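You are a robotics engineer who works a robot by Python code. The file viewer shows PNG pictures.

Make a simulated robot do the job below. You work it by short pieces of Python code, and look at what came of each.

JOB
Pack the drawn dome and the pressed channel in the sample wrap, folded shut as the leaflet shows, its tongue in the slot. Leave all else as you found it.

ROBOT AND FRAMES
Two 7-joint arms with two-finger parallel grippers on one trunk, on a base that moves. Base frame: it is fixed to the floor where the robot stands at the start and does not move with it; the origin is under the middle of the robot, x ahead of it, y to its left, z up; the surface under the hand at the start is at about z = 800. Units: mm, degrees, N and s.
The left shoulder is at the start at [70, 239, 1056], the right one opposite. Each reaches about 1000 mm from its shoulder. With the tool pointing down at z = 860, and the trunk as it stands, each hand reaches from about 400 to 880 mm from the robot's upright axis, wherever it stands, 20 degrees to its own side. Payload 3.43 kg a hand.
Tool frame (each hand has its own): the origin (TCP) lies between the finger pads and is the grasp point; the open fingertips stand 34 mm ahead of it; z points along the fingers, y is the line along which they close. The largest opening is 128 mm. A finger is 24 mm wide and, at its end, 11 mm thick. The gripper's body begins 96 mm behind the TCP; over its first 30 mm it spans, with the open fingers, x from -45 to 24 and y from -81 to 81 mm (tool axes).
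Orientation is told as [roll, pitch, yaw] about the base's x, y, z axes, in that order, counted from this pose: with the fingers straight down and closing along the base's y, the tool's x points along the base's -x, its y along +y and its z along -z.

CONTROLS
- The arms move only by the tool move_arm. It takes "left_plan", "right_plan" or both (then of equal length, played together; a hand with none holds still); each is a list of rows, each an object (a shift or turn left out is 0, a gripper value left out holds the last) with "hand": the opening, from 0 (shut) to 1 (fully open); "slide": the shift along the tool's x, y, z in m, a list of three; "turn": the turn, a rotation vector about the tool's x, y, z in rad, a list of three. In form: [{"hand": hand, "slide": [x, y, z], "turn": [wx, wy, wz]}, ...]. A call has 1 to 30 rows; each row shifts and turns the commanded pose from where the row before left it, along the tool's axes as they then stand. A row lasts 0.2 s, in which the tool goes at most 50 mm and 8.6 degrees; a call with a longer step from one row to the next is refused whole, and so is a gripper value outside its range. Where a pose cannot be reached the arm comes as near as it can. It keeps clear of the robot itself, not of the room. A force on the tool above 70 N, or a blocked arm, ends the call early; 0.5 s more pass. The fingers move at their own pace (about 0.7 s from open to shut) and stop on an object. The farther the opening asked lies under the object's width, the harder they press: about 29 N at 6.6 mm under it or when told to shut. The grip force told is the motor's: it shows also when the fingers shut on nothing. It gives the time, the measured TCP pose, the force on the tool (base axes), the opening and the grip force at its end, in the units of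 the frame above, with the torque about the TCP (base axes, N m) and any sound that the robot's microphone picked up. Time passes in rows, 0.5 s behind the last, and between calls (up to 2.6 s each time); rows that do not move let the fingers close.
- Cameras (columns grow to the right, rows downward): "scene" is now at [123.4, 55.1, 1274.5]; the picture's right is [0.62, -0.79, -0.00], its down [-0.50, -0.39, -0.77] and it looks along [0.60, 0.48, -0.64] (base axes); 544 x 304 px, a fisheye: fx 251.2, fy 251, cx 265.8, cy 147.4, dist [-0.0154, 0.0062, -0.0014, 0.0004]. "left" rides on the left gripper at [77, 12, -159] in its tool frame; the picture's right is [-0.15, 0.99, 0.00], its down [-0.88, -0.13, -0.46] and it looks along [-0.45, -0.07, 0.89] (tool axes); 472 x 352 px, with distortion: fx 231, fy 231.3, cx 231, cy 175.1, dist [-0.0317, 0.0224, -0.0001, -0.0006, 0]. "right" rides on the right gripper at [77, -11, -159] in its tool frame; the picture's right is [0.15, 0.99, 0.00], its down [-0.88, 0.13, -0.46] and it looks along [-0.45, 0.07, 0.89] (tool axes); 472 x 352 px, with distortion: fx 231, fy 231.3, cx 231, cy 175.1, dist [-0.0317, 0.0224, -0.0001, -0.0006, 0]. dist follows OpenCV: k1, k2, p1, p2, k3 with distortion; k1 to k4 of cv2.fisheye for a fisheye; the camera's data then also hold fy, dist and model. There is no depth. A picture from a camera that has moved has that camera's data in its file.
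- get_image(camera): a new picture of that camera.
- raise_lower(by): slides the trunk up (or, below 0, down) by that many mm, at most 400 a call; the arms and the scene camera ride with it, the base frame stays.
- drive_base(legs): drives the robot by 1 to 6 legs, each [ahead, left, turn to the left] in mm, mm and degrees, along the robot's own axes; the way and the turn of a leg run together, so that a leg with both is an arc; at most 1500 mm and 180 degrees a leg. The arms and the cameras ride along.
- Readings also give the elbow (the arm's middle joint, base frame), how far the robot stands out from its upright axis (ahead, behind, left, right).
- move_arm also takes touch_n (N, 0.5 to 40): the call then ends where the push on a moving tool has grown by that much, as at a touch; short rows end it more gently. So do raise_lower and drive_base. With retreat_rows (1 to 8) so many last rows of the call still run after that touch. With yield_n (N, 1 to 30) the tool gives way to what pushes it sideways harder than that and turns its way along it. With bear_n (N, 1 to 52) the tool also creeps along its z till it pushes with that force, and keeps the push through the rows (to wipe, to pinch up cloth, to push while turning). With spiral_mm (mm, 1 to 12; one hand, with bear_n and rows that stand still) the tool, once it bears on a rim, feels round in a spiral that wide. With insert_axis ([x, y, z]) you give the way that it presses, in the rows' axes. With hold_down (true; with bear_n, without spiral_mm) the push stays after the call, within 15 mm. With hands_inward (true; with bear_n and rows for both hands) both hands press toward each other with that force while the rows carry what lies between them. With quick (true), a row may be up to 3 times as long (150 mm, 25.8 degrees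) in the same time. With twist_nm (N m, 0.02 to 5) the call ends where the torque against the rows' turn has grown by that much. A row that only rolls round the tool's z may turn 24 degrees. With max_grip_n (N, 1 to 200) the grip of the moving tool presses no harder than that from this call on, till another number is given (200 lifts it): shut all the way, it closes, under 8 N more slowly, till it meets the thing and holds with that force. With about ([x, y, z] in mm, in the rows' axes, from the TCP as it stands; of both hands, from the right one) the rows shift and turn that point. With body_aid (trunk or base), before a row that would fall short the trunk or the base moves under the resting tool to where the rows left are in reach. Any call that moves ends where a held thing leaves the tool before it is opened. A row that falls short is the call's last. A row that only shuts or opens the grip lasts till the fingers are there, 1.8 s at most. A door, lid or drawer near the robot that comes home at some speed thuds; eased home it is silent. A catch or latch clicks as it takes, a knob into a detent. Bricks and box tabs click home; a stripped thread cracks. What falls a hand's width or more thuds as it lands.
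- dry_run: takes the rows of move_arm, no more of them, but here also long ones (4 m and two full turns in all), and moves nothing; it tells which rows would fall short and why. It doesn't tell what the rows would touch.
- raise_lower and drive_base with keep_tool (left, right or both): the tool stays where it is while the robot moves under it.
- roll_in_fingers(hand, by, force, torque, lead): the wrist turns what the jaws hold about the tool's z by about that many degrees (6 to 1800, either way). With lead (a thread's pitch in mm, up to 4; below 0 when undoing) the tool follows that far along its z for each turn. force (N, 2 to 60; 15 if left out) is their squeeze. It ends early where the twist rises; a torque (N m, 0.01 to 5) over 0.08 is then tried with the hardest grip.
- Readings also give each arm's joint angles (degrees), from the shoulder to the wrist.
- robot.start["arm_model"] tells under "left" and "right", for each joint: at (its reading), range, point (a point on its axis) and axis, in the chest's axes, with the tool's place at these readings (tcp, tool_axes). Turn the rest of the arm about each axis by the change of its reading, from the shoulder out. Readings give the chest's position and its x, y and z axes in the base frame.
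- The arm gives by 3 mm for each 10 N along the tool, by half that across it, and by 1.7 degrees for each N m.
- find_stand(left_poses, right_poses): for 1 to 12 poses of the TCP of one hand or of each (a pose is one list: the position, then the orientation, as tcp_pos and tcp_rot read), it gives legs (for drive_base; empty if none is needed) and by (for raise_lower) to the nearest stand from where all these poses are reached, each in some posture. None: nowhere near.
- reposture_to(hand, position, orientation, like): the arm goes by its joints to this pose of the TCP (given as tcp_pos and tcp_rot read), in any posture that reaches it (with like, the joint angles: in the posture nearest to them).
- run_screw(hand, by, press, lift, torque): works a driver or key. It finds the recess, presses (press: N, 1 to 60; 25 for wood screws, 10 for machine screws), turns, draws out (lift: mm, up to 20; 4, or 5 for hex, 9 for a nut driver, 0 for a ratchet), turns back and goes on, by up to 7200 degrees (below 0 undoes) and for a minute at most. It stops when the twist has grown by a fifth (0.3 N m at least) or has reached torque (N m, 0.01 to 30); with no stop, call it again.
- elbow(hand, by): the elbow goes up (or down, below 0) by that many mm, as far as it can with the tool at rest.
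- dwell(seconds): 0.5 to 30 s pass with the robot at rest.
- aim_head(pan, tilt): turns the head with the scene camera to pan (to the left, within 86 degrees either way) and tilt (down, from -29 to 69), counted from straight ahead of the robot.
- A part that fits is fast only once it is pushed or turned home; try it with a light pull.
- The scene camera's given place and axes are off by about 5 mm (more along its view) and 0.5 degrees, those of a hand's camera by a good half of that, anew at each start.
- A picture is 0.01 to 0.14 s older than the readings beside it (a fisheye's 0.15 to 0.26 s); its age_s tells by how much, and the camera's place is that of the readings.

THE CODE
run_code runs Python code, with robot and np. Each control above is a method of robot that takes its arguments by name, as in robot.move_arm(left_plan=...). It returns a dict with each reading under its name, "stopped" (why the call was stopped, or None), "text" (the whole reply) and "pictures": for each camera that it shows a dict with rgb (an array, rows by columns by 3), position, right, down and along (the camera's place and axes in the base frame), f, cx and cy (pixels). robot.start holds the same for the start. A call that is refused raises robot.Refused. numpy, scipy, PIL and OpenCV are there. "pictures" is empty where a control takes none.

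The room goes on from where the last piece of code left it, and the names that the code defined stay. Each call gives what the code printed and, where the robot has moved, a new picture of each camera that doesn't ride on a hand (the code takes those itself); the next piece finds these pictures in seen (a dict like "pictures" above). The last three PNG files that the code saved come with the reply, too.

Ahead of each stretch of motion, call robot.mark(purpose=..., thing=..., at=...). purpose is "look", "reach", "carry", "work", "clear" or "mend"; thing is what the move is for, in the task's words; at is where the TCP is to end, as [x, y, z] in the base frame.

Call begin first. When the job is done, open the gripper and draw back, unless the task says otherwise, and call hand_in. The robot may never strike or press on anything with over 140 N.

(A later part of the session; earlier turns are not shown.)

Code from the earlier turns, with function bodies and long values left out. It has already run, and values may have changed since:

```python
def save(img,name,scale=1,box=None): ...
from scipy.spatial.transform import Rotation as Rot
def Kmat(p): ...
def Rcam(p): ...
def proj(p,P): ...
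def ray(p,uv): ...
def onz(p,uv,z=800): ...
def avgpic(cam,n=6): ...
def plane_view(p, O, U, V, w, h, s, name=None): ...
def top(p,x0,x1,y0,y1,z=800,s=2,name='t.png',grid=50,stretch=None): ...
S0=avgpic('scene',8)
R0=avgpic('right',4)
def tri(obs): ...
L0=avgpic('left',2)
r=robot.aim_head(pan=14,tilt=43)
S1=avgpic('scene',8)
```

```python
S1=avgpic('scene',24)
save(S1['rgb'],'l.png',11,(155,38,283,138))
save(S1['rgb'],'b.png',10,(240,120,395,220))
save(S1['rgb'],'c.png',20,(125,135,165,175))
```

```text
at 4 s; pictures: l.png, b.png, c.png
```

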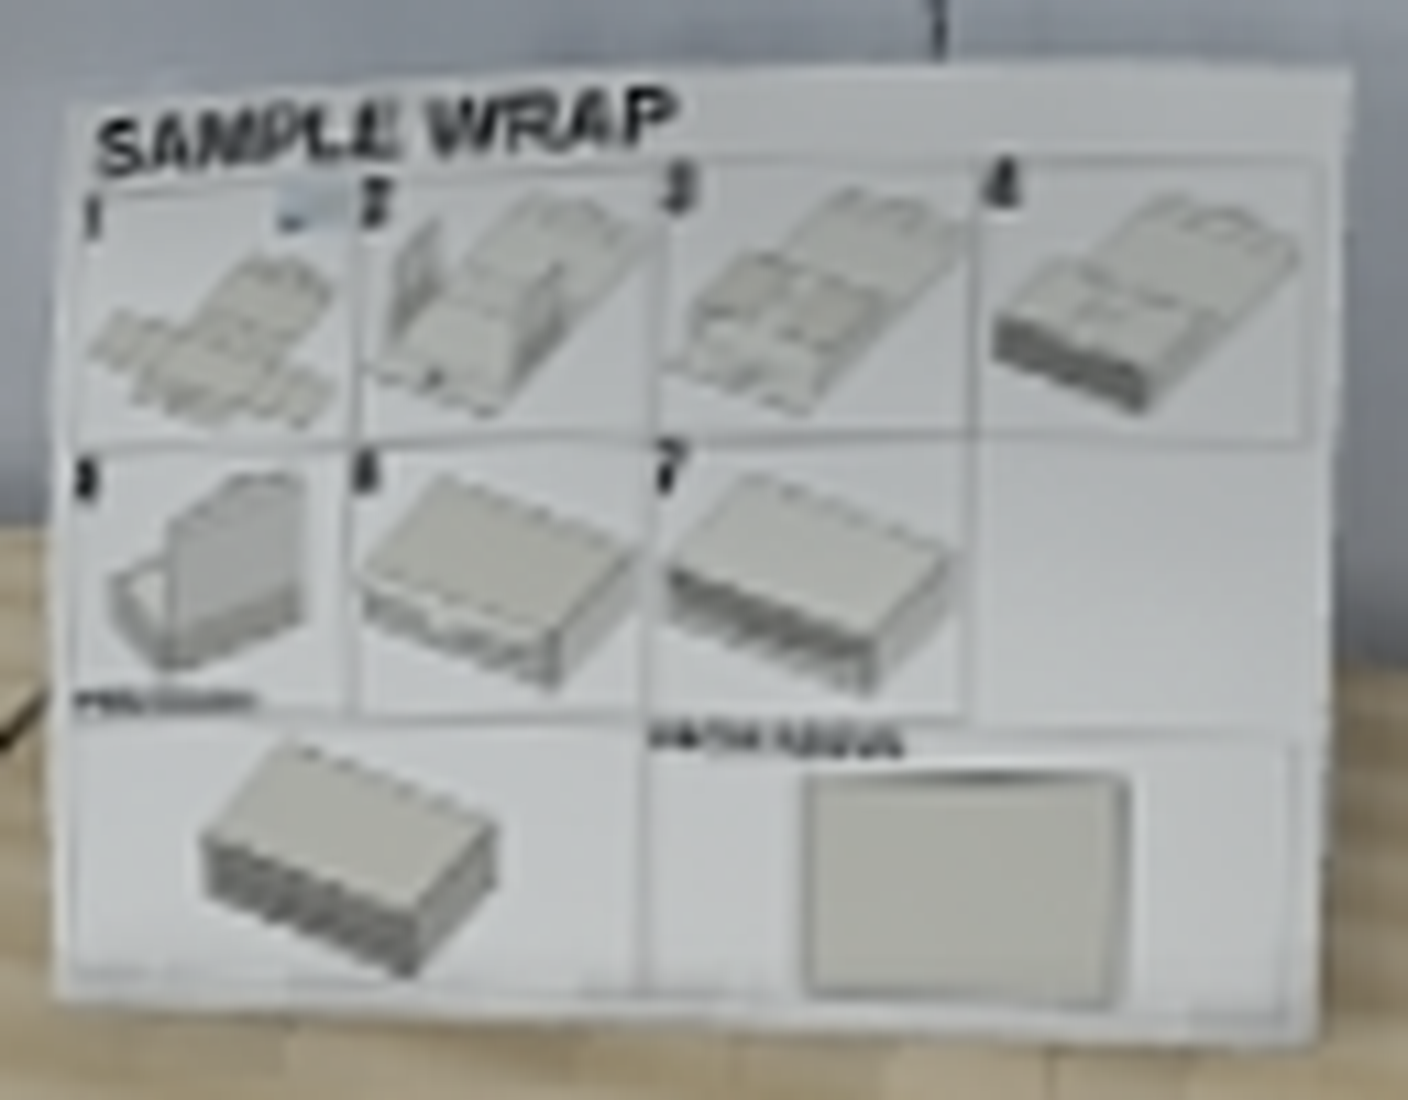

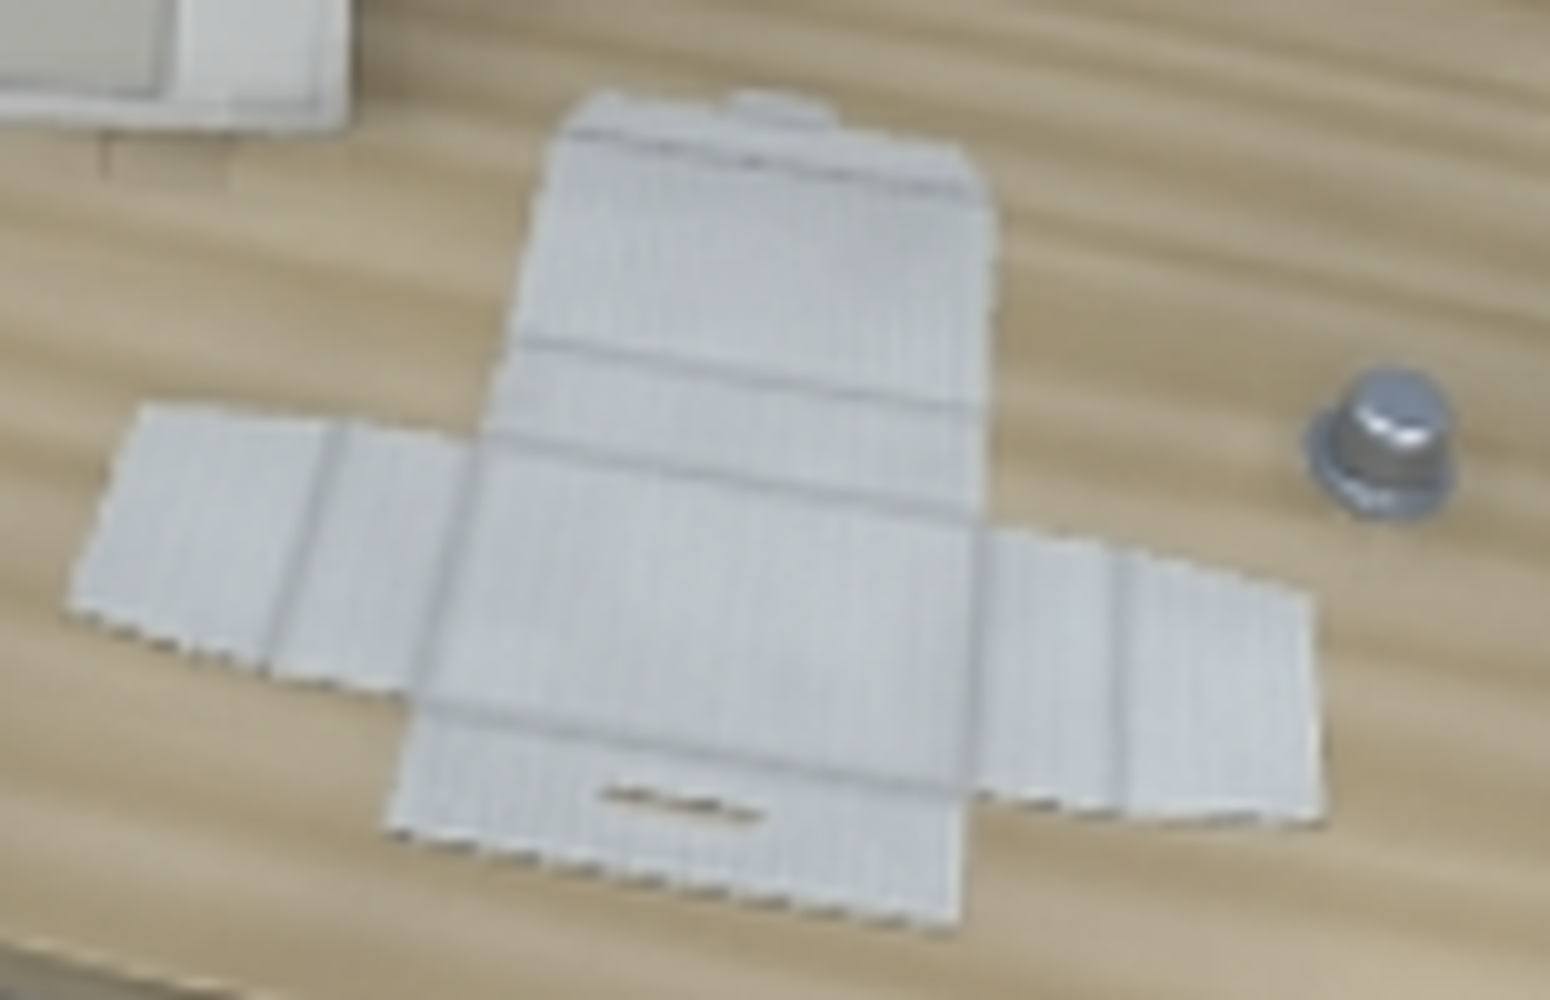

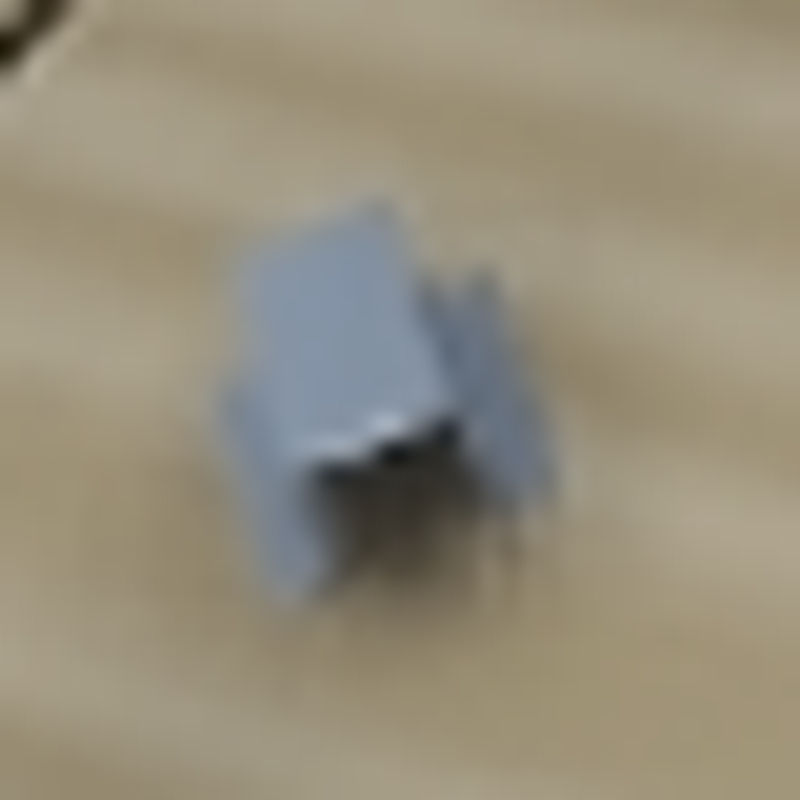

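```python
R0m=np.diag([-1.,1,-1])
def RPY(r,p,y): return Rot.from_euler('xyz',[r,p,y],degrees=True).as_matrix()@R0m
def toRPY(R): return Rot.from_matrix(R@R0m).as_euler('xyz',degrees=True)
from scipy.spatial.transform import Slerp
last=r
def meas(h,rr=None):
    rr=rr or last
    return np.array(rr[h+'_tcp_pos'],float),RPY(*rr[h+'_tcp_rot'])
cmd={h:meas(h) for h in('left','right')}
grip={'left':1.0,'right':1.0}
def rows_from(start,poses):
    p,R=start; rows=[]
    for q in poses:
        P,Q=q[0],q[1]
        row={'slide':[float(x) for x in R.T@(P-p)/1000],'turn':[float(x) for x in Rot.from_matrix(R.T@Q).as_rotvec()]}
        if len(q)>2 and q[2] is not None: row['hand']=float(np.clip(q[2],0,1))
        rows.append(row); p,R=P,Q
    return rows
def path(start,wps,step=40,ang=7.5,n=None,smooth=True,g0=None,ease=True):
    # waypoints (pos,R[,grip]) -> evenly timed poses with rounded corners
    Ps=[np.array(start[0],float)]+[np.array(w[0],float) for w in wps]; Rs=[start[1]]+[w[1] for w in wps]
    gs=[g0]
    for w in wps: gs.append(w[2] if len(w)>2 and w[2] is not None else gs[-1])
    d=[max(np.linalg.norm(Ps[i+1]-Ps[i])/step,np.degrees(Rot.from_matrix(Rs[i].T@Rs[i+1]).magnitude())/ang,1e-3) for i in range(len(wps))]
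    T=np.r_[0,np.cumsum(d)]
    N=n or int(np.ceil(T[-1]+(1 if ease and T[-1]>1.5 else 0)))
    w=np.ones(N)
    if ease and N>2: w[0]=w[-1]=.5
    ts=np.clip(np.cumsum(w)/w.sum()*T[-1],0,T[-1])
    sl=Slerp(T,Rot.from_matrix(np.array(Rs))); Ps=np.array(Ps)
    out=[]
    for t in ts:
        hw=min(0.8,t,T[-1]-t) if smooth else 0
        tt=t+np.linspace(-hw,hw,7)
        P=np.array([np.interp(tt,T,Ps[:,k]).mean() for k in range(3)])
        g=None if g0 is None else float(np.interp(t,T,gs))
        out.append((P,sl(t).as_matrix(),g))
    return out
def brief(rr,hs=('left','right')):
    print('t',rr['time'],'stopped:',rr['stopped'])
    for h in hs:
        print(' ',h,rr[h+'_tcp_pos'],rr[h+'_tcp_rot'],'F',rr[h+'_force'],'T',rr[h+'_wrist_torque'],'w',rr[h+'_grip_width'],rr[h+'_grasp_force'],'err',np.array(rr[h+'_tcp_pos'])-cmd[h][0],'q',rr[h+'_joint angles'])
    known=('time','left_','right_','trunk tr','robot x','stands','chest','head pan')
    for l in rr['text'].split('\n'):
        if not l.startswith(known) or 'mean' in l: print('  >',l)
def run(left=None,right=None,dry=False,quiet=False,**kw):
    global last
    pl={k:v for k,v in(('left',left),('right',right)) if v}
    N=max(len(v) for v in pl.values())
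    for k in pl: pl[k]=list(pl[k])+[pl[k][-1]]*(N-len(pl[k]))
    if dry:
        rr=robot.dry_run(**{k+'_plan':rows_from(cmd[k],v) for k,v in pl.items()}); print(rr['text']); return rr
    for i in range(0,N,30):
        rr=robot.move_arm(**{k+'_plan':rows_from(cmd[k],v[i:i+30]) for k,v in pl.items()},**kw)
        last=rr
        for k,v in pl.items():
            e=v[i:i+30][-1]
            cmd[k]=(np.array(e[0],float),e[1])
            for q in v[i:i+30]:
                if len(q)>2 and q[2] is not None: grip[k]=q[2]
        if not quiet or rr['stopped']: brief(rr,list(pl))
        if rr['stopped'] or 'bear_n' in kw or 'yield_n' in kw:
            for k in pl: cmd[k]=meas(k)
            if rr['stopped']: break
    return rr
def P_(h,wps,**kw): return path(cmd[h],wps,g0=grip[h],**kw)
# channel corners
c=np.array([(235,258),(385,195),(455,410),(300,455)])/20+[125,135]-.5
f=np.array([(220,385),(490,265),(555,495),(275,610)])/20+[125,135]-.5
print(onz(S1,f,722)); print(onz(S1,c,750)); print(onz(S1,f,722).mean(0),onz(S1,c,750).mean(0))
print('leaflet top',tri([(S0,(160+42-.5,30+11.5-.5)),(S1,(155+68/11-.5,38+100/11-.5))]),tri([(S0,(160+133-.5,30+18-.5)),(S1,(155+1352/11-.5,38+68/11-.5))]))
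print('dome top',tri([(S0,(235+129.7-.5,110+46.5-.5)),(S1,(240+139.7-.5,120+40.5-.5))]))
```

```text
[[529.06 921.01 722.  ]
 [573.57 892.63 722.  ]
 [535.7  841.81 722.  ]
 [493.77 871.66 722.  ]]
[[536.02 909.45 750.  ]
 [559.47 893.5  750.  ]
 [525.52 843.81 750.  ]
 [506.06 862.93 750.  ]]
[533.03 881.78 722.  ] [531.77 877.42 750.  ]
leaflet top (array([824.75, 983.97, 980.43]), [2.3, 2.3]) (array([955.11, 575.83, 982.31]), [1.1, 1.1])
dome top (array([798.74, 165.44, 739.95]), [0.2, 0.2])
at 4 s; pictures: none, as the robot has not moved
```

```python
pl=P_('left',[([330,900,900],RPY(0,-25,8),1.0),([630,830,920],RPY(0,-57,2),1.0)],step=45)
rr=run(left=pl,dry=True)
```

```text
every row is in reach
at 4 s; pictures: scene
```

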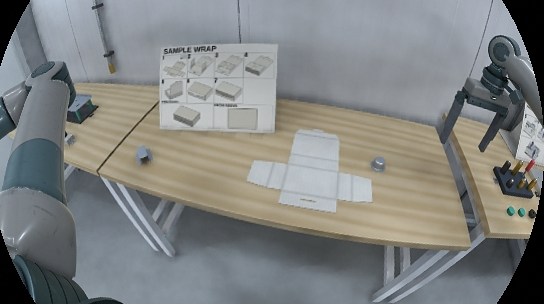

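```python
from scipy.optimize import least_squares
AM=robot.start['arm_model']
def fk(h,q,chest=None):
    m=AM[h]; R=np.eye(3);t=np.zeros(3);pts=[]
    for i in range(7):
        a=np.array(m['axis'][i]);p=np.array(m['point'][i])
        pts.append(R@p+t)
        Ri=Rot.from_rotvec(a/np.linalg.norm(a)*np.radians(q[i]-m['at'][i])).as_matrix()
        t=R@(p-Ri@p)+t; R=R@Ri
    pts.append(R@np.array(m['tcp'])+t); Rt=R@np.array(m['tool_axes']).T
    C=np.array(last['chest axes']).T; o=np.array(last['chest position']) if chest is None else chest
    return np.array(pts)@C.T+o, C@Rt
def ik(h,P,R,q0,w=0.02,chest=None):
    lo,hi=np.array(AM[h]['range']).T; q0=np.clip(q0,lo+.1,hi-.1)
    def f(q):
        p,Q=fk(h,q,chest); return np.r_[p[-1]-P,300*Rot.from_matrix(Q.T@R).as_rotvec(),w*(q-q0)]
    s=least_squares(f,q0,bounds=(lo,hi)); return s.x,np.linalg.norm(s.fun[:6])
q0=np.array(last['left_joint angles']); print(fk('left',q0)[0])
q1,e=ik('left',np.array([630,830,920.]),RPY(0,-57,2),np.array([70,60,-60,100,70,-60,10.])); print(q1,e)
for s in np.linspace(0,1,9):
    p,Q=fk('left',q0+(q1-q0)*s); print(p[3],p[5],p[-1],Q[:,2])
```

```text
[[ 106.62  426.6  1056.  ]
 [  94.72  501.76 1055.96]
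 [ 179.4   597.42 1070.04]
 [ 352.42  842.06 1104.36]
 [ 254.52  897.51 1107.3 ]
 [  31.31  948.23 1105.27]
 [  31.42  948.24 1050.27]
 [  31.8   948.37  869.27]]
[ 61.22  82.08 -59.33 116.24  55.6  -44.11  39.  ] 0.01014554586895261
[ 352.42  842.06 1104.36] [  31.31  948.23 1105.27] [ 31.8  948.37 869.27] [ 0.  0. -1.]
[ 324.09  863.64 1087.4 ] [  12.62  924.15 1204.49] [-124.59  950.6  1014.3 ] [-0.58  0.11 -0.81]
[ 295.86  880.96 1073.33] [  38.59  888.32 1292.74] [-186.42  902.94 1223.07] [-0.95  0.06 -0.3 ]
[ 267.98  894.83 1061.33] [ 103.72  850.21 1353.58] [-118.04  823.58 1429.81] [-0.94 -0.11  0.32]
[ 240.07  905.99 1050.78] [ 194.74  818.28 1374.26] [  69.26  743.78 1559.73] [-0.53 -0.32  0.79]
[ 211.33  914.98 1041.56] [ 292.85  798.61 1348.47] [ 316.77  695.09 1559.21] [ 0.1  -0.44  0.89]
[ 180.81  922.07 1034.07] [ 377.08  793.96 1277.9 ] [ 539.11  696.6  1419.2 ] [ 0.69 -0.41  0.6 ]
[ 147.77  927.24 1029.35] [ 428.16  803.51 1172.4 ] [ 657.34  747.8  1180.83] [ 0.97 -0.24  0.04]
[ 111.98  930.15 1028.83] [ 432.2   823.11 1048.55] [630. 830. 920.] [ 0.84  0.03 -0.54]
at 4 s; pictures: none, as the robot has not moved
```

```python
robot.mark(purpose='look',thing='the leaflet, on the way to the pressed channel',at=[630,830,920])
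try:
    r=robot.reposture_to(hand='left',position=[630,830,920],orientation=[0,-57,2],like=[61,75,-59,116,56,-44,39])
    last=r; cmd['left']=(np.array([630,830,920.]),RPY(0,-57,2)); brief(r); print(r['left_elbow'])
    L1=avgpic('left',12); save(L1['rgb'][::-1,::-1].copy(),'lh.png',3.5)
except robot.Refused as e: print('refused',e)
```

```text
refused it found no way there; nothing moved
at 4 s; pictures: scene
```

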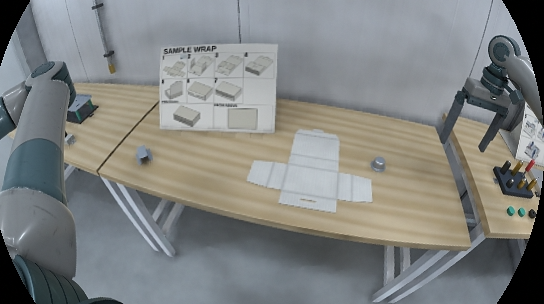

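```python
def segdist(P,A,B):
    t=np.clip((P-A)@(B-A)/((B-A)@(B-A)),0,1); return np.linalg.norm(P-A-t*(B-A))
lo,hi=np.array(AM['left']['range']).T
Pv=np.array([630,830,920.]);Rv=RPY(0,-57,2)
nrm=np.array([.988,.157,0])
def cost(x):
    qm,qe=x[:7],x[7:]; res=[]
    pe,Qe=fk('left',qe); res+=list((pe[-1]-Pv)*5)+list(1500*Rot.from_matrix(Qe.T@Rv).as_rotvec())
    for a,b in((q0,qm),(qm,qe)):
        A=fk('left',a)[0][-1];B=fk('left',b)[0][-1];prev=A
        for s in np.linspace(0,1,7)[1:]:
            p,_=fk('left',a+(b-a)*s)
            res+=[3*max(0,segdist(p[-1],A,B)-140),3*max(0,min(A[2],B[2])-20-p[-1][2])]+list(0.7*(p[-1]-prev));prev=p[-1]
            for k in(3,5,7): res.append(3*max(0,min(p[k]@nrm-(552-120),721+130-p[k][2])))
        res+=list((b-a)*0.8)
    return np.array(res)
best=[]
for init in([40,40,10,110,70,20,30],[20,20,20,110,70,0,30],[70,70,0,120,70,20,30]):
    s=least_squares(cost,np.r_[init,q1],bounds=(np.r_[lo,lo]+8,np.r_[hi,hi]-8),max_nfev=40); best.append((s.cost,s.x)); print(s.cost,s.x)
x=min(best,key=lambda t:t[0])[1]; qm,qe=x[:7],x[7:]
for a,b in((q0,qm),(qm,qe)):
  for s in np.linspace(0,1,6):
    p,Q=fk('left',a+(b-a)*s); print(p[3],p[5],p[-1],Q[:,2])
```

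```text
58467.626954894105 [ 59.7   10.27  35.88  72.4   22.81  70.74  19.98  18.11  61.51   2.59 117.18  55.66 -64.75  18.15]
41442.94950064622 [  31.46    9.16   84.01  120.38   83.84  -11.5     0.75   36.85   18.08   31.1   116.49   32.34 -107.    -20.3 ]
58467.62650890426 [ 59.7   10.27  35.88  72.39  22.81  70.74  19.97  18.12  61.51   2.6  117.18  55.66 -64.76  18.15]
[ 352.42  842.06 1104.36] [  31.31  948.23 1105.27] [ 31.8  948.37 869.27] [ 0.  0. -1.]
[ 389.32  813.28 1029.22] [  87.98  951.72 1095.64] [-36.52 972.41 896.21] [-0.53  0.09 -0.85]
[403.79 778.04 943.3 ] [ 138.07  949.47 1063.26] [ -66.08 1005.29  958.82] [-0.87  0.24 -0.44]
[392.93 736.29 854.47] [ 174.11  940.44 1012.02] [ -39.42 1040.13 1024.89] [-0.9   0.42  0.05]
[356.55 688.45 771.15] [190.31 923.9  948.09] [  37.84 1066.01 1058.81] [-0.65  0.6   0.47]
[297.18 635.37 701.45] [183.21 899.53 879.25] [ 139.27 1070.39 1036.01] [-0.19  0.72  0.66]
[297.18 635.37 701.45] [183.21 899.53 879.25] [ 139.27 1070.39 1036.01] [-0.19  0.72  0.66]
[305.15 648.58 711.45] [235.35 905.26 920.32] [ 299.6  1053.47 1092.38] [0.27 0.63 0.73]
[312.69 660.57 721.61] [287.12 899.72 959.39] [ 446.34 1003.78 1099.1 ] [0.67 0.44 0.59]
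[319.68 671.42 731.72] [337.34 883.61 994.49] [ 556.95  939.31 1060.58] [0.93 0.24 0.28]
[326.01 681.23 741.6 ] [ 384.91  858.08 1023.8 ] [618.04 878.1  993.  ] [ 0.99  0.08 -0.13]
[331.56 690.14 751.09] [ 428.81  824.65 1045.77] [627.9  831.58 919.23] [ 0.84  0.03 -0.54]
at 4 s; pictures: none, as the robot has not moved
```

```python
def cost(x):
    qm,qe=x[:7],x[7:]; res=[]
    pe,Qe=fk('left',qe); res+=list((pe[-1]-Pv)*5)+list(1500*Rot.from_matrix(Qe.T@Rv).as_rotvec())+[8*max(0,qe[2]+35)]
    for a,b in((q0,qm),(qm,qe)):
        A=fk('left',a)[0][-1];B=fk('left',b)[0][-1];prev=A
        for s in np.linspace(0,1,7)[1:]:
            p,_=fk('left',a+(b-a)*s)
            res+=[5*max(0,segdist(p[-1],A,B)-160),5*max(0,min(A[2],B[2])-25-p[-1][2])]+list(0.7*(p[-1]-prev));prev=p[-1]
            for k in(3,5,7): res.append(3*max(0,min(p[k]@nrm-(552-200),721+130-p[k][2])))
        res+=list((b-a)*0.8)
    return np.array(res)
best=[]
for init in([40,40,10,110,70,20,30],[20,20,20,110,70,0,30],[30,10,80,120,80,-20,0],[0,20,50,120,80,-50,0],[60,70,0,60,0,60,30]):
    s=least_squares(cost,np.r_[init,q1],bounds=(np.r_[lo,lo]+8,np.r_[hi,hi]-8),max_nfev=40); best.append((s.cost,s.x)); print(s.cost,s.x)
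x=min(best,key=lambda t:t[0])[1]; qm,qe=x[:7],x[7:]
for a,b in((q0,qm),(qm,qe)):
  A=fk('left',a)[0][-1];B=fk('left',b)[0][-1]
  for s in np.linspace(0,1,6):
    p,Q=fk('left',a+(b-a)*s); print(p[3],p[5],p[-1],Q[:,2],round(segdist(p[-1],A,B)))
# what would plain rows give for the poses that the job needs?
pl=[(np.array([630,830,920.]),RPY(0,-57,2)),(np.array([533,882,860.]),RPY(0,0,54)),(np.array([533,882,762.]),RPY(0,0,54)),(np.array([533,882,860.]),RPY(0,0,54)),(np.array([650,380,860.]),RPY(0,0,9)),(np.array([650,380,760.]),RPY(0,0,9)),(np.array([650,380,800.]),RPY(-45,0,9)),(np.array([650,380,800.]),RPY(0,-45,-81))]
rr=run(left=pl,dry=True)
```

```text
58435.561016116364 [ 61.02  -3.29  23.8   77.39  27.52  74.52  27.45  35.23  78.35 -28.9  116.2   56.63 -48.59  33.11]
130111.92292387053 [ 28.76  23.93  17.09 123.93  17.93  66.64  28.24  14.12  81.51 -11.87 118.94  53.3  -39.63  35.9 ]
70580.64765267429 [ -3.75  24.11  92.71  93.45 140.54 -47.6   26.48  33.82  74.79 -24.24 115.81  56.12 -53.88  31.15]
48808.594522415864 [-35.14  32.68  42.84 123.12  46.39  86.66  27.81  37.04  78.48 -31.03 116.31  56.29 -48.69  33.83]
58435.561006622054 [ 61.02  -3.29  23.8   77.39  27.52  74.52  27.45  35.23  78.35 -28.9  116.2   56.63 -48.59  33.11]
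[ 352.42  842.06 1104.36] [  31.31  948.23 1105.27] [ 31.8  948.37 869.27] [ 0.  0. -1.] 0
[350.92 833.83 963.04] [  81.36  943.29 1135.49] [-50.37 920.62 940.99] [-0.56 -0.1  -0.82] 107
[287.15 815.09 833.85] [ 155.28  936.86 1120.5 ] [ -61.3   898.63 1034.87] [-0.92 -0.16 -0.36] 160
[171.1  787.42 744.36] [ 217.38  923.39 1050.56] [  -9.08  880.64 1101.42] [-0.96 -0.18  0.22] 148
[ 24.44 754.27 715.63] [231.84 897.48 941.15] [  70.55  860.85 1109.5 ] [-0.68 -0.16  0.71] 85
[-123.21  720.36  757.21] [178.17 856.24 828.55] [ 132.27  832.23 1058.8 ] [-0.19 -0.1   0.98] 0
[-123.21  720.36  757.21] [178.17 856.24 828.55] [ 132.27  832.23 1058.8 ] [-0.19 -0.1   0.98] 0
[-33.02 782.44 756.91] [285.39 839.68 855.53] [ 326.13  838.03 1087.98] [ 0.17 -0.01  0.98] 81
[ 44.65 835.69 790.4 ] [363.74 819.36 901.3 ] [ 497.    785.98 1093.21] [ 0.56 -0.14  0.81] 139
[ 98.57 878.16 848.97] [412.18 805.42 952.62] [ 612.65  732.83 1053.82] [ 0.85 -0.31  0.43] 159
[121.77 908.55 920.54] [ 433.56  805.91 1002.01] [659.79 741.7  982.18] [ 0.96 -0.27 -0.08] 113
[112.32 926.12 991.44] [ 430.21  824.54 1046.37] [629.09 830.35 919.43] [ 0.84  0.02 -0.54] 0
left hand would fall short: row 5, 6, 7, 8 (row 5: the arm would meet the robot's body; short by 312.0 mm and 28.0 degrees; another posture of the arm reaches the last pose; with body_aid the robot looks for a place from which the rows are in reach)
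at 4 s; pictures: scene
```

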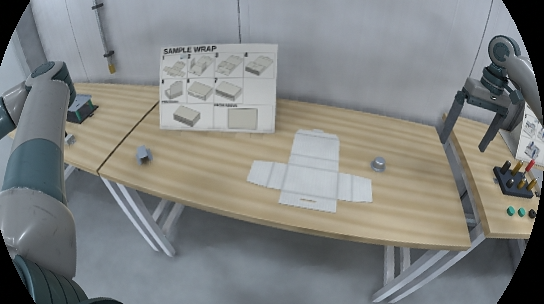

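```python
robot.mark(purpose='look',thing='the leaflet, on the way to the pressed channel',at=[630,830,920])
def repost(h,P,rpy,like):
    global last
    try:
        r=robot.reposture_to(hand=h,position=[float(v) for v in P],orientation=[float(v) for v in rpy],like=[float(v) for v in like])
    except robot.Refused as e:
        print('refused',e); return False
    last=r; cmd[h]=(np.array(P,float),RPY(*rpy)); brief(r,[h]); print(r[h+'_elbow'])
    if r['stopped']: cmd[h]=meas(h)
    return True
ok=repost('left',Pv,[0,-57,2],qe)
if not ok:
    p,Q=fk('left',qm)
    if repost('left',p[-1],toRPY(Q),qm) and not last['stopped']:
        ok=repost('left',Pv,[0,-57,2],[50,80,-46,116,56,-46,36]) or repost('left',Pv,[0,-57,2],qe)
L1=avgpic('left',12); save(L1['rgb'][::-1,::-1].copy(),'lh.png',3.5)
```

```text
refused it found no way there; nothing moved
refused it found no way there; nothing moved
at 4 s; pictures: scene, lh.png
```

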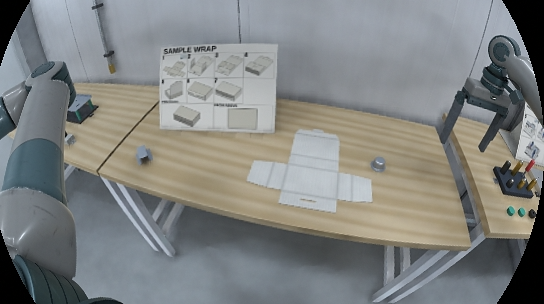

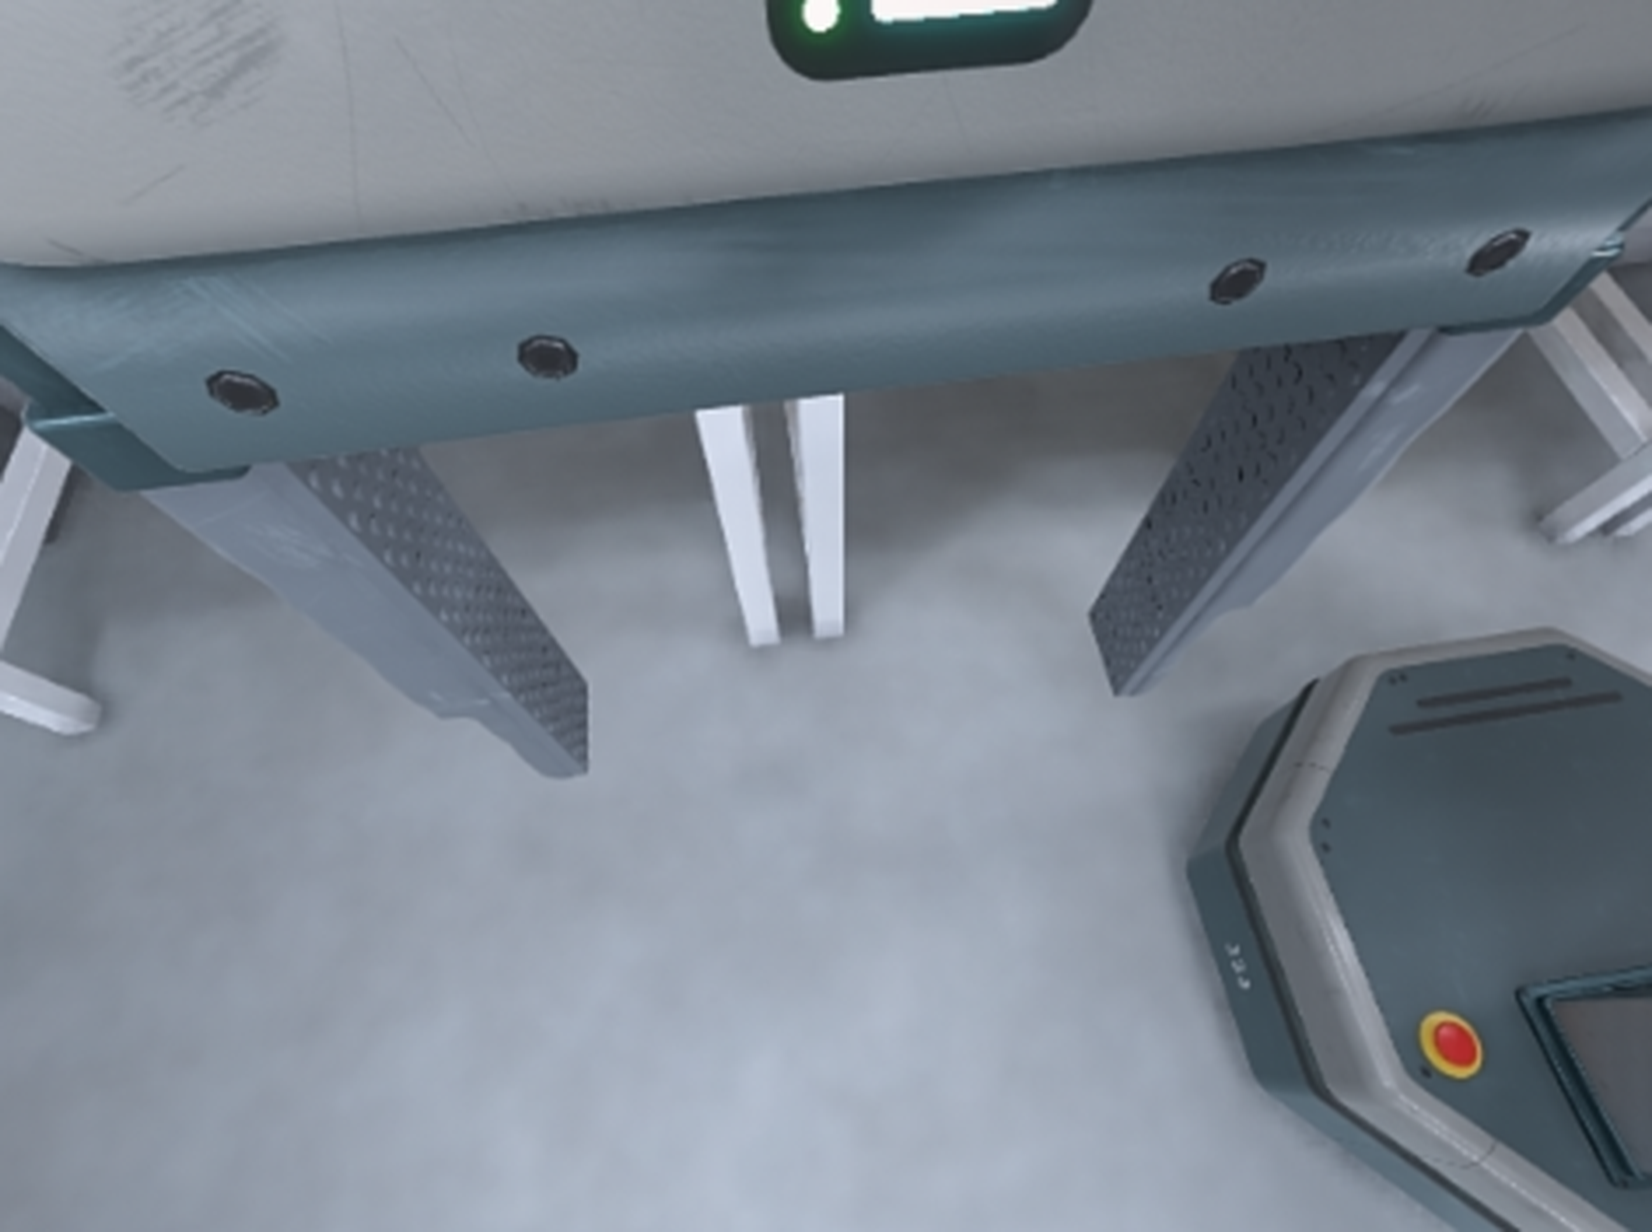

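```python
import time
def fkb(h,Q):
    m=AM[h]; Q=np.atleast_2d(Q); n=len(Q); R=np.tile(np.eye(3),(n,1,1));t=np.zeros((n,3));pts=[]
    for i in range(7):
        a=np.array(m['axis'][i]);a/=np.linalg.norm(a);p=np.array(m['point'][i])
        pts.append(R@p+t)
        Ri=Rot.from_rotvec(a[None]*np.radians(Q[:,i]-m['at'][i])[:,None]).as_matrix()
        t=np.einsum('nij,nj->ni',R,p-Ri@p)+t; R=R@Ri
    pts.append(R@np.array(m['tcp'])+t); Rt=R@np.array(m['tool_axes']).T
    C=np.array(last['chest axes']).T; o=np.array(last['chest position'])
    return np.stack(pts,1)@C.T+o, C@Rt
def sd(P,A,B):
    t=np.clip((P-A)@(B-A)/((B-A)@(B-A)+1e-9),0,1); return np.linalg.norm(P-A-t[:,None]*(B-A),axis=1)
ss=np.linspace(0,1,9)[:,None]
def cost2(x,dev):
    qs=np.r_[q0[None],x.reshape(-1,7)]; res=[]
    pe,Qe=fkb('left',qs[-1]); res+=[(pe[0,-1]-Pv)*5,1500*Rot.from_matrix(Qe[0].T@Rv).as_rotvec(),[8*max(0,qs[-1][2]+35)]]
    for a,b in zip(qs[:-1],qs[1:]):
        p,Q=fkb('left',a+(b-a)*ss); T=p[:,-1]
        res+=[5*np.maximum(0,sd(T,T[0],T[-1])-dev),5*np.maximum(0,min(T[0,2],T[-1,2])-10-T[:,2]),0.9*np.diff(T,axis=0).ravel(),150*np.diff(Q[:,:,2],axis=0).ravel()]
        for k in(3,5,7): res.append(3*np.maximum(0,np.minimum(p[:,k]@nrm-(552-170),721+130-p[:,k,2])))
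        res+=[(b-a)*0.8,[10*max(0,12-b[1])]]
    return np.concatenate(res)
rng=np.random.default_rng(0); sols=[]
t0=time.time()
for nv in(1,2):
  for k in range(7):
    init=np.concatenate([q0+(q1-q0)*(i+1)/(nv+1)+rng.normal(0,30,7)-[40,0,0,20,0,0,0] for i in range(nv)]+[q1])
    l=np.tile(lo,nv+1)+10;u=np.tile(hi,nv+1)-10
    s=least_squares(cost2,np.clip(init,l+1,u-1),bounds=(l,u),max_nfev=40,args=(120,)); sols.append((nv,s.cost,s.x.reshape(-1,7)))
for nv in(1,2):
  for s in sorted([s for s in sols if s[0]==nv],key=lambda s:s[1])[:2]:
    print(nv,s[1]);qs=np.r_[q0[None],s[2]]
    for a,b in zip(qs[:-1],qs[1:]):
        p,Q=fkb('left',a+(b-a)*ss);T=p[:,-1];print('  ',b,'elbow',p[-1,3],'tcp',T[-1],Q[-1,:,2],sd(T,T[0],T[-1]).max().round())
print(time.time()-t0)
```

```text
1 82956.71970832605
   [-45.65  38.64  48.37 110.74  50.62 105.    27.26] elbow [-160.67  751.46  817.29] tcp [  69.    881.37 1040.66] [-0.23 -0.22  0.95] 124.0
   [ 34.96  77.28 -27.81 116.05  56.29 -49.76  32.72] elbow [115.01 924.65 983.14] tcp [631.34 830.71 921.17] [ 0.85  0.02 -0.53] 125.0
1 86244.18345508885
   [ 59.7   18.01  33.38 118.52 -24.91 105.    91.9 ] elbow [427.55 705.9  876.82] tcp [ 299.97  603.64 1174.67] [-0.36 -0.93 -0.07] 124.0
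   [-26.23 135.84 -12.87 117.37 -34.02 -21.53 162.  ] elbow [ 207.35  826.97 1313.12] tcp [621.18 830.8  924.16] [ 0.84  0.03 -0.55] 122.0
2 43304.256433283146
   [ 16.17  35.35  39.36  98.44  47.35 105.    26.  ] elbow [170.02 781.75 739.  ] tcp [ 150.89  924.84 1052.09] [-0.86 -0.22  0.46] 118.0
   [-12.13  65.15   7.61  97.39  40.29  64.6   30.21] elbow [ 28.32 886.65 877.1 ] tcp [ 476.23  869.08 1040.43] [ 0.49 -0.34  0.8 ] 92.0
   [ 39.26  79.01 -33.75 116.22  56.25 -48.11  34.42] elbow [112.39 926.81 996.19] tcp [629.55 830.68 919.66] [ 0.84  0.03 -0.54] 86.0
2 44557.561273955704
   [ 36.64  39.23  37.98  92.6   43.62 105.    26.03] elbow [258.37 817.75 815.33] tcp [ 154.92  935.86 1121.15] [-0.92 -0.31  0.22] 110.0
   [-8.03 66.43  6.98 96.54 39.82 68.69 30.26] elbow [ 41.62 892.51 885.55] tcp [ 465.65  865.88 1076.07] [ 0.39 -0.38  0.84] 93.0
   [ 39.34  79.06 -33.87 116.25  56.21 -48.04  34.5 ] elbow [112.22 926.87 996.54] tcp [629.47 830.65 919.81] [ 0.84  0.03 -0.54] 101.0
4.626375436782837
at 4 s; pictures: none, as the robot has not moved
```

```python
qs=sorted([s for s in sols if s[0]==2],key=lambda s:s[1])[1][2]
ok=True
for q in qs[:2]:
    p,Q=fk('left',q)
    ok=repost('left',p[-1],toRPY(Q),q) and not last['stopped']
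    if not ok: break
if ok:
    ok=repost('left',Pv,[0,-57,2],[50,80,-46,116,56,-46,36]) or repost('left',Pv,[0,-57,2],qs[2])
if ok:
    L1=avgpic('left',12); save(L1['rgb'][::-1,::-1].copy(),'lh.png',3.5)
```

```text
t 8.6 stopped: None
  left [154.7, 935.0, 1120.6] [166.5, 76.8, -175.0] F [0.2, -0.8, -0.1] T [-0.06, 0.03, -0.02] w 128.0 0.2 err [-0.22 -0.86 -0.55] q [131.0, 25.1, 126.2, 93.1, -48.5, 111.0, 136.3]
[354.2, 750.1, 1289.7]
refused it found no way there; nothing moved
at 9 s; pictures: scene
```

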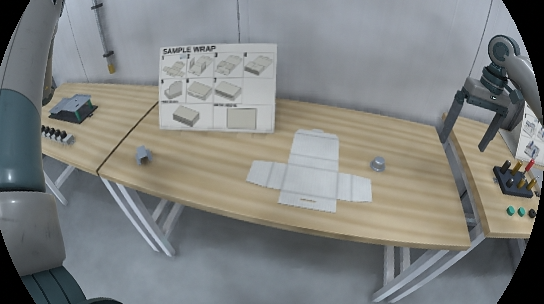

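```python
qc=np.array(last['left_joint angles']); p,Q=fk('left',qc); Wr=p[5]; Sh=p[1]; print(p)
def ik_el(h,P,R,q0,E):
    def f(q):
        p,Q=fk(h,q); return np.r_[p[-1]-P,300*Rot.from_matrix(Q.T@R).as_rotvec(),0.1*(p[3]-E)]
    return least_squares(f,q0).x
for Wn,rpy in((Wr+[-40,-30,0],(0,-65,20)),(Wr+[-40,-30,0],(0,-57,30))):
    Rm=RPY(*rpy); Pm=Wn+236*Rm[:,2]; print('pose',Pm,rpy)
    q=ik_el('left',Pm,Rm,np.r_[qc[:4],20,-70,80],p[3]); print(q)
    ax=(Wn-Sh)/np.linalg.norm(Wn-Sh); E0=fk('left',q)[0][3]
    for a in range(0,221,10):
        E=Sh+Rot.from_rotvec(ax*np.radians(a)).apply(E0-Sh); q=ik_el('left',Pm,Rm,q,E)
        if a%20==0: print(a,E,q)
```

```text
[[ 107.12  426.4  1055.81]
 [  95.24  501.57 1055.81]
 [ 173.48  569.14 1132.17]
 [ 356.5   751.   1288.34]
 [ 374.23  846.19 1230.96]
 [ 369.62 1009.24 1070.35]
 [ 318.81  991.97 1082.38]
 [ 151.57  935.09 1121.89]]
pose [ 530.61 1052.39  970.62] (0, -65, 20)
[132.42  22.57 122.16 102.93 -56.17 -66.76 226.9 ]
0 [ 357.91  735.39 1302.55] [132.44  22.54 122.15 102.96 -56.17 -66.72 226.9 ]
20 [ 424.44  704.57 1242.81] [119.43  16.23 111.98 102.97 -48.96 -80.39 237.76]
40 [ 468.91  685.22 1161.61] [105.78  12.31 100.84 102.97 -39.44 -92.4  250.06]
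60 [ 485.96  679.68 1068.74] [  91.75   11.1    89.18  102.97  -27.32 -101.89  264.49]
80 [473.52 688.63 975.41] [  77.75   12.7    77.56  102.97  -12.7  -107.81  281.17]
100 [433.11 710.97 892.88] [  64.18   16.96   66.53  102.97    3.38 -109.22  299.22]
120 [369.59 744.02 831.08] [  51.26   23.57   56.51  102.97   19.04 -105.85  316.88]
140 [290.63 783.79 797.49] [ 38.95  32.06  47.77 102.98  32.68 -98.32 332.66]
160 [205.74 825.48 796.15] [ 26.92  42.    40.54 102.98  43.69 -87.66 346.15]
180 [125.18 864.07 827.23] [ 14.38  52.93  35.31 102.98  52.22 -74.87 357.75]
200 [ 58.65 894.89 886.97] [ -0.65  64.38  33.72 102.98  58.51 -60.7  368.27]
220 [ 14.18 914.24 968.16] [-25.68  75.45  42.86 102.98  62.44 -45.72 378.8 ]
pose [ 501.03 1078.2   941.82] (0, -57, 30)
[132.42  22.57 122.15 102.93 -56.59 -54.92 231.98]
0 [ 357.91  735.38 1302.56] [132.44  22.54 122.16 102.96 -56.59 -54.88 231.98]
20 [ 424.45  704.55 1242.82] [119.43  16.23 111.98 102.96 -51.7  -68.85 243.36]
40 [ 468.92  685.2  1161.61] [105.78  12.31 100.84 102.97 -44.44 -81.66 255.19]
60 [ 485.97  679.66 1068.74] [ 91.75  11.1   89.18 102.97 -34.79 -92.65 268.41]
80 [473.53 688.61 975.41] [  77.75   12.7    77.56  102.97  -22.68 -100.95  283.55]
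100 [433.11 710.95 892.86] [  64.18   16.96   66.53  102.97   -8.44 -105.59  300.54]
120 [369.59 744.01 831.07] [  51.26   23.57   56.51  102.97    6.73 -105.85  318.37]
140 [290.62 783.78 797.47] [  38.95   32.06   47.77  102.97   21.15 -101.68  335.52]
160 [205.73 825.47 796.13] [ 26.92  42.    40.54 102.98  33.54 -93.75 350.89]
180 [125.16 864.06 827.21] [ 14.38  52.93  35.31 102.98  43.46 -83.02 364.31]
200 [ 58.63 894.89 886.95] [ -0.65  64.38  33.72 102.98  50.98 -70.37 376.27]
220 [ 14.16 914.23 968.16] [-25.68  75.45  42.86 102.98  56.15 -56.51 387.64]
at 9 s; pictures: none, as the robot has not moved
```

```python
qa=np.r_[qc[:4],-52,-52,-30]
N=28
p,Q=fkb('left',qc+(qa-qc)*np.linspace(0,1,N+1)[:,None])
off=cmd['left'][0]-p[0,-1]; dR=Q[0].T@cmd['left'][1]
pla=[(p[i,-1]+off,Q[i]@dR,1.0) for i in range(1,N+1)]
rw=rows_from(cmd['left'],pla); print(max(np.linalg.norm(x['slide']) for x in rw),np.degrees(max(np.linalg.norm(x['turn']) for x in rw)))
print(p[::3,-1])
rr=run(left=pla,dry=True)
for sg in(1,-1):
    e=pla[-1]; rr=run(left=pla+[(e[0],e[1]@Rot.from_euler('z',sg*a,degrees=True).as_matrix()) for a in(120,240)],dry=True)
q=qa.copy(); pp,Rm=fk('left',q);Pm=pp[-1]; ax=(pp[5]-Sh)/np.linalg.norm(pp[5]-Sh); E0=pp[3]; print(Rm[:,2])
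for a in range(0,221,10):
    E=Sh+Rot.from_rotvec(ax*np.radians(a)).apply(E0-Sh); q=ik_el('left',Pm,Rm,q,E)
    if a%20==0: print(a,E,q)
```

```text
0.02397422225989322 8.404369295105175
[[ 151.57  935.09 1121.89]
 [ 134.87  985.1  1073.33]
 [ 139.82 1037.37 1024.54]
 [ 165.98 1086.89  979.82]
 [ 210.94 1128.91  943.1 ]
 [ 270.56 1159.42  917.62]
 [ 339.35 1175.49  905.61]
 [ 410.96 1175.59  908.13]
 [ 478.78 1159.72  924.97]
 [ 536.55 1129.41  954.62]]
every row is in reach
every row is in reach
every row is in reach
[ 0.78  0.45 -0.44]
0 [ 356.5   751.   1288.34] [131.   25.1 126.2  93.1 -52.  -52.  -30. ]
20 [ 418.56  718.94 1236.82] [119.15  18.54 115.22  93.1  -46.48 -64.16 -17.72]
40 [ 461.65  697.72 1164.52] [106.56  14.28 103.4   93.1  -38.82 -75.03  -5.2 ]
60 [ 480.58  689.91 1080.17] [ 93.5   12.66  91.05  93.1  -29.22 -84.01   8.26]
80 [473.06 696.44 993.94] [ 80.41  13.81  78.66  93.1  -17.87 -90.43  22.92]
100 [440.   716.54 916.24] [ 67.71  17.63  66.72  93.11  -5.25 -93.65  38.58]
120 [385.39 747.77 856.44] [ 55.73  23.83  55.58  93.11   7.79 -93.3   54.59]
140 [315.82 786.36 821.74] [ 44.55  31.99  45.44  93.11  20.22 -89.4   70.1 ]
160 [239.68 827.67 816.34] [ 34.09  41.7   36.35  93.11  31.25 -82.43  84.52]
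180 [166.14 866.71 840.88] [ 24.02  52.54  28.37  93.11  40.48 -73.02  97.76]
200 [104.08 898.77 892.41] [ 13.68  64.17  21.83  93.11  47.74 -61.85 110.17]
220 [ 60.99 919.99 964.71] [  0.51  76.24  18.89  93.11  52.78 -49.51 122.52]
at 9 s; pictures: scene
```

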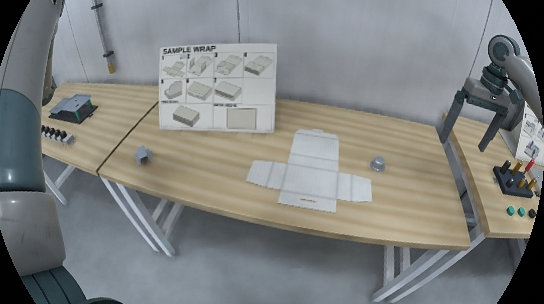

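```python
robot.mark(purpose='reach',thing='the pressed channel (elbow to the outer side)',at=[float(v) for v in pla[-1][0]])
rr=run(left=pla); print(rr['left_elbow'])
if not rr['stopped'] and rr['left_joint angles'][5]<0:
    r=robot.elbow(hand='left',by=-400); last=r; brief(r,['left']); print(r['left_elbow'])
```

```text
t 16.1 stopped: None
  left [555.3, 1116.5, 965.4] [-63.8, 6.7, 123.6] F [-0.2, -1.1, 0.5] T [0.01, -0.01, 0.04] w 128.0 0.1 err [-0.66 -0.83 -0.8 ] q [121.0, 19.3, 116.6, 93.2, -47.4, -62.7, -19.4]
  > left joints allow a turn about the tool's z of: [300.0, -230.0]
[411.9, 721.8, 1246.2]
t 19.3 stopped: None
  left [556.6, 1117.5, 966.7] [-63.6, 6.9, 123.5] F [0.8, 0.2, 0.4] T [0.01, 0.01, -0.04] w 128.0 0.1 err [0.64 0.17 0.5 ] q [52.6, 26.0, 52.6, 93.1, 11.6, -92.7, 59.1]
[365.2, 757.2, 843.5]
at 19 s; pictures: scene
```

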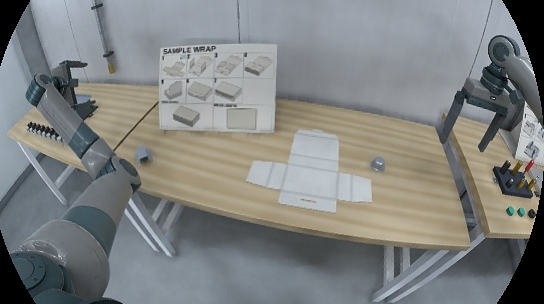

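```python
qc=np.array(last['left_joint angles'])
qt,e=ik('left',Pv,Rv,np.array([55,75,-48,116,58,-50,33.])); print(qt,e)
p,Q=fkb('left',qc+(qt-qc)*ss);T=p[:,-1]; dv=sd(T,T[0],T[-1]).max(); print(dv,np.c_[T,p[:,3]])
if dv<150 and T[:,2].min()>885:
    robot.mark(purpose='look',thing='the leaflet, on the way to the pressed channel',at=[630,830,920])
    if repost('left',Pv,[0,-57,2],qt):
        L1=avgpic('left',12); save(L1['rgb'][::-1,::-1].copy(),'lh.png',3.5)
```

```text
[ 51.64  81.18 -48.55 116.24  55.8  -45.59  37.43] 0.00183500609557527
267.1544737423287 [[ 552.95 1115.73  969.52  367.01  758.2   845.95]
 [ 565.   1109.5  1077.53  343.72  794.17  864.9 ]
 [ 588.22 1073.35 1158.49  317.72  825.9   885.02]
 [ 619.34 1018.93 1202.37  289.2   853.47  905.96]
 [ 651.74  959.1  1205.06  258.28  876.96  927.47]
 [ 676.76  905.16 1168.76  225.03  896.38  949.44]
 [ 685.55  864.65 1101.23  189.53  911.65  971.9 ]
 [ 671.13  840.27 1014.    151.9   922.58  994.9 ]
 [ 630.    830.    920.    112.35  928.85 1018.58]]
at 19 s; pictures: none, as the robot has not moved
```

```python
def sim(h,pl,q=None,show=3):
    q=np.array(last[h+'_joint angles']) if q is None else q
    for i,e in enumerate(pl):
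        q,err=ik(h,e[0],e[1],q,w=0.2)
        if show and (i%show==0 or i==len(pl)-1): print(i,q.round(),fk(h,q)[0][3].round(),round(err,1))
    return q
pl=P_('left',[([575,900,945],RPY(-20,-55,30)),(Pv,Rv)],step=45,ang=8)
pl=P_('left',[(Pv,Rv)],step=45,ang=8)
sim('left',pl,show=2); rr=run(left=pl,dry=True)
```

```text
0 [ 51.  26.  52.  94.  13. -92.  57.] [364. 755. 837.] 0.0
2 [ 46.  25.  50.  99.  20. -93.  47.] [348. 745. 810.] 0.1
4 [ 42.  24.  47. 103.  26. -94.  38.] [330. 739. 787.] 0.1
6 [ 38.  25.  43. 106.  31. -94.  29.] [311. 738. 771.] 0.0
8 [ 34.  26.  39. 109.  35. -94.  21.] [293. 740. 760.] 0.0
10 [ 32.  27.  34. 112.  39. -94.  12.] [278. 745. 755.] 0.0
12 [ 30.  29.  28. 114.  41. -95.   5.] [267. 754. 755.] 0.0
14 [ 30.  31.  22. 116.  43. -96.  -3.] [261. 764. 761.] 0.0
15 [ 30.  32.  20. 116.  43. -96.  -5.] [260. 767. 763.] 0.0
every row is in reach
at 19 s; pictures: scene
```

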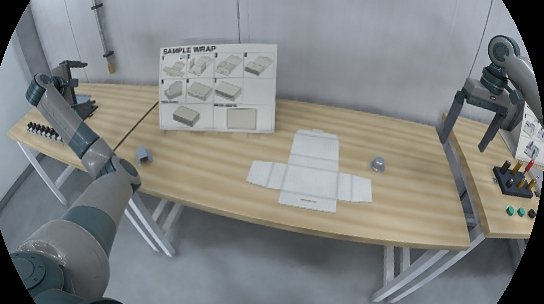

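```python
robot.mark(purpose='look',thing='the leaflet, on the way to the pressed channel',at=[630,830,920])
rr=run(left=pl); print(rr['left_elbow'])
L1=avgpic('left',12); save(L1['rgb'][::-1,::-1].copy(),'lh.png',3.5)
```

```text
t 23.6 stopped: None
  left [631.1, 829.5, 919.6] [-0.4, -56.9, 2.5] F [-0.2, -0.7, 0.9] T [0.0, 0.03, 0.03] w 128.0 0.1 err [ 1.1 -0.5 -0.4] q [29.9, 32.6, 19.9, 116.6, 43.4, -95.8, -3.9]
  > left joints allow a turn about the tool's z of: [200.0, -210.0]
[255.6, 770.3, 764.9]
at 24 s; pictures: scene, lh.png
```

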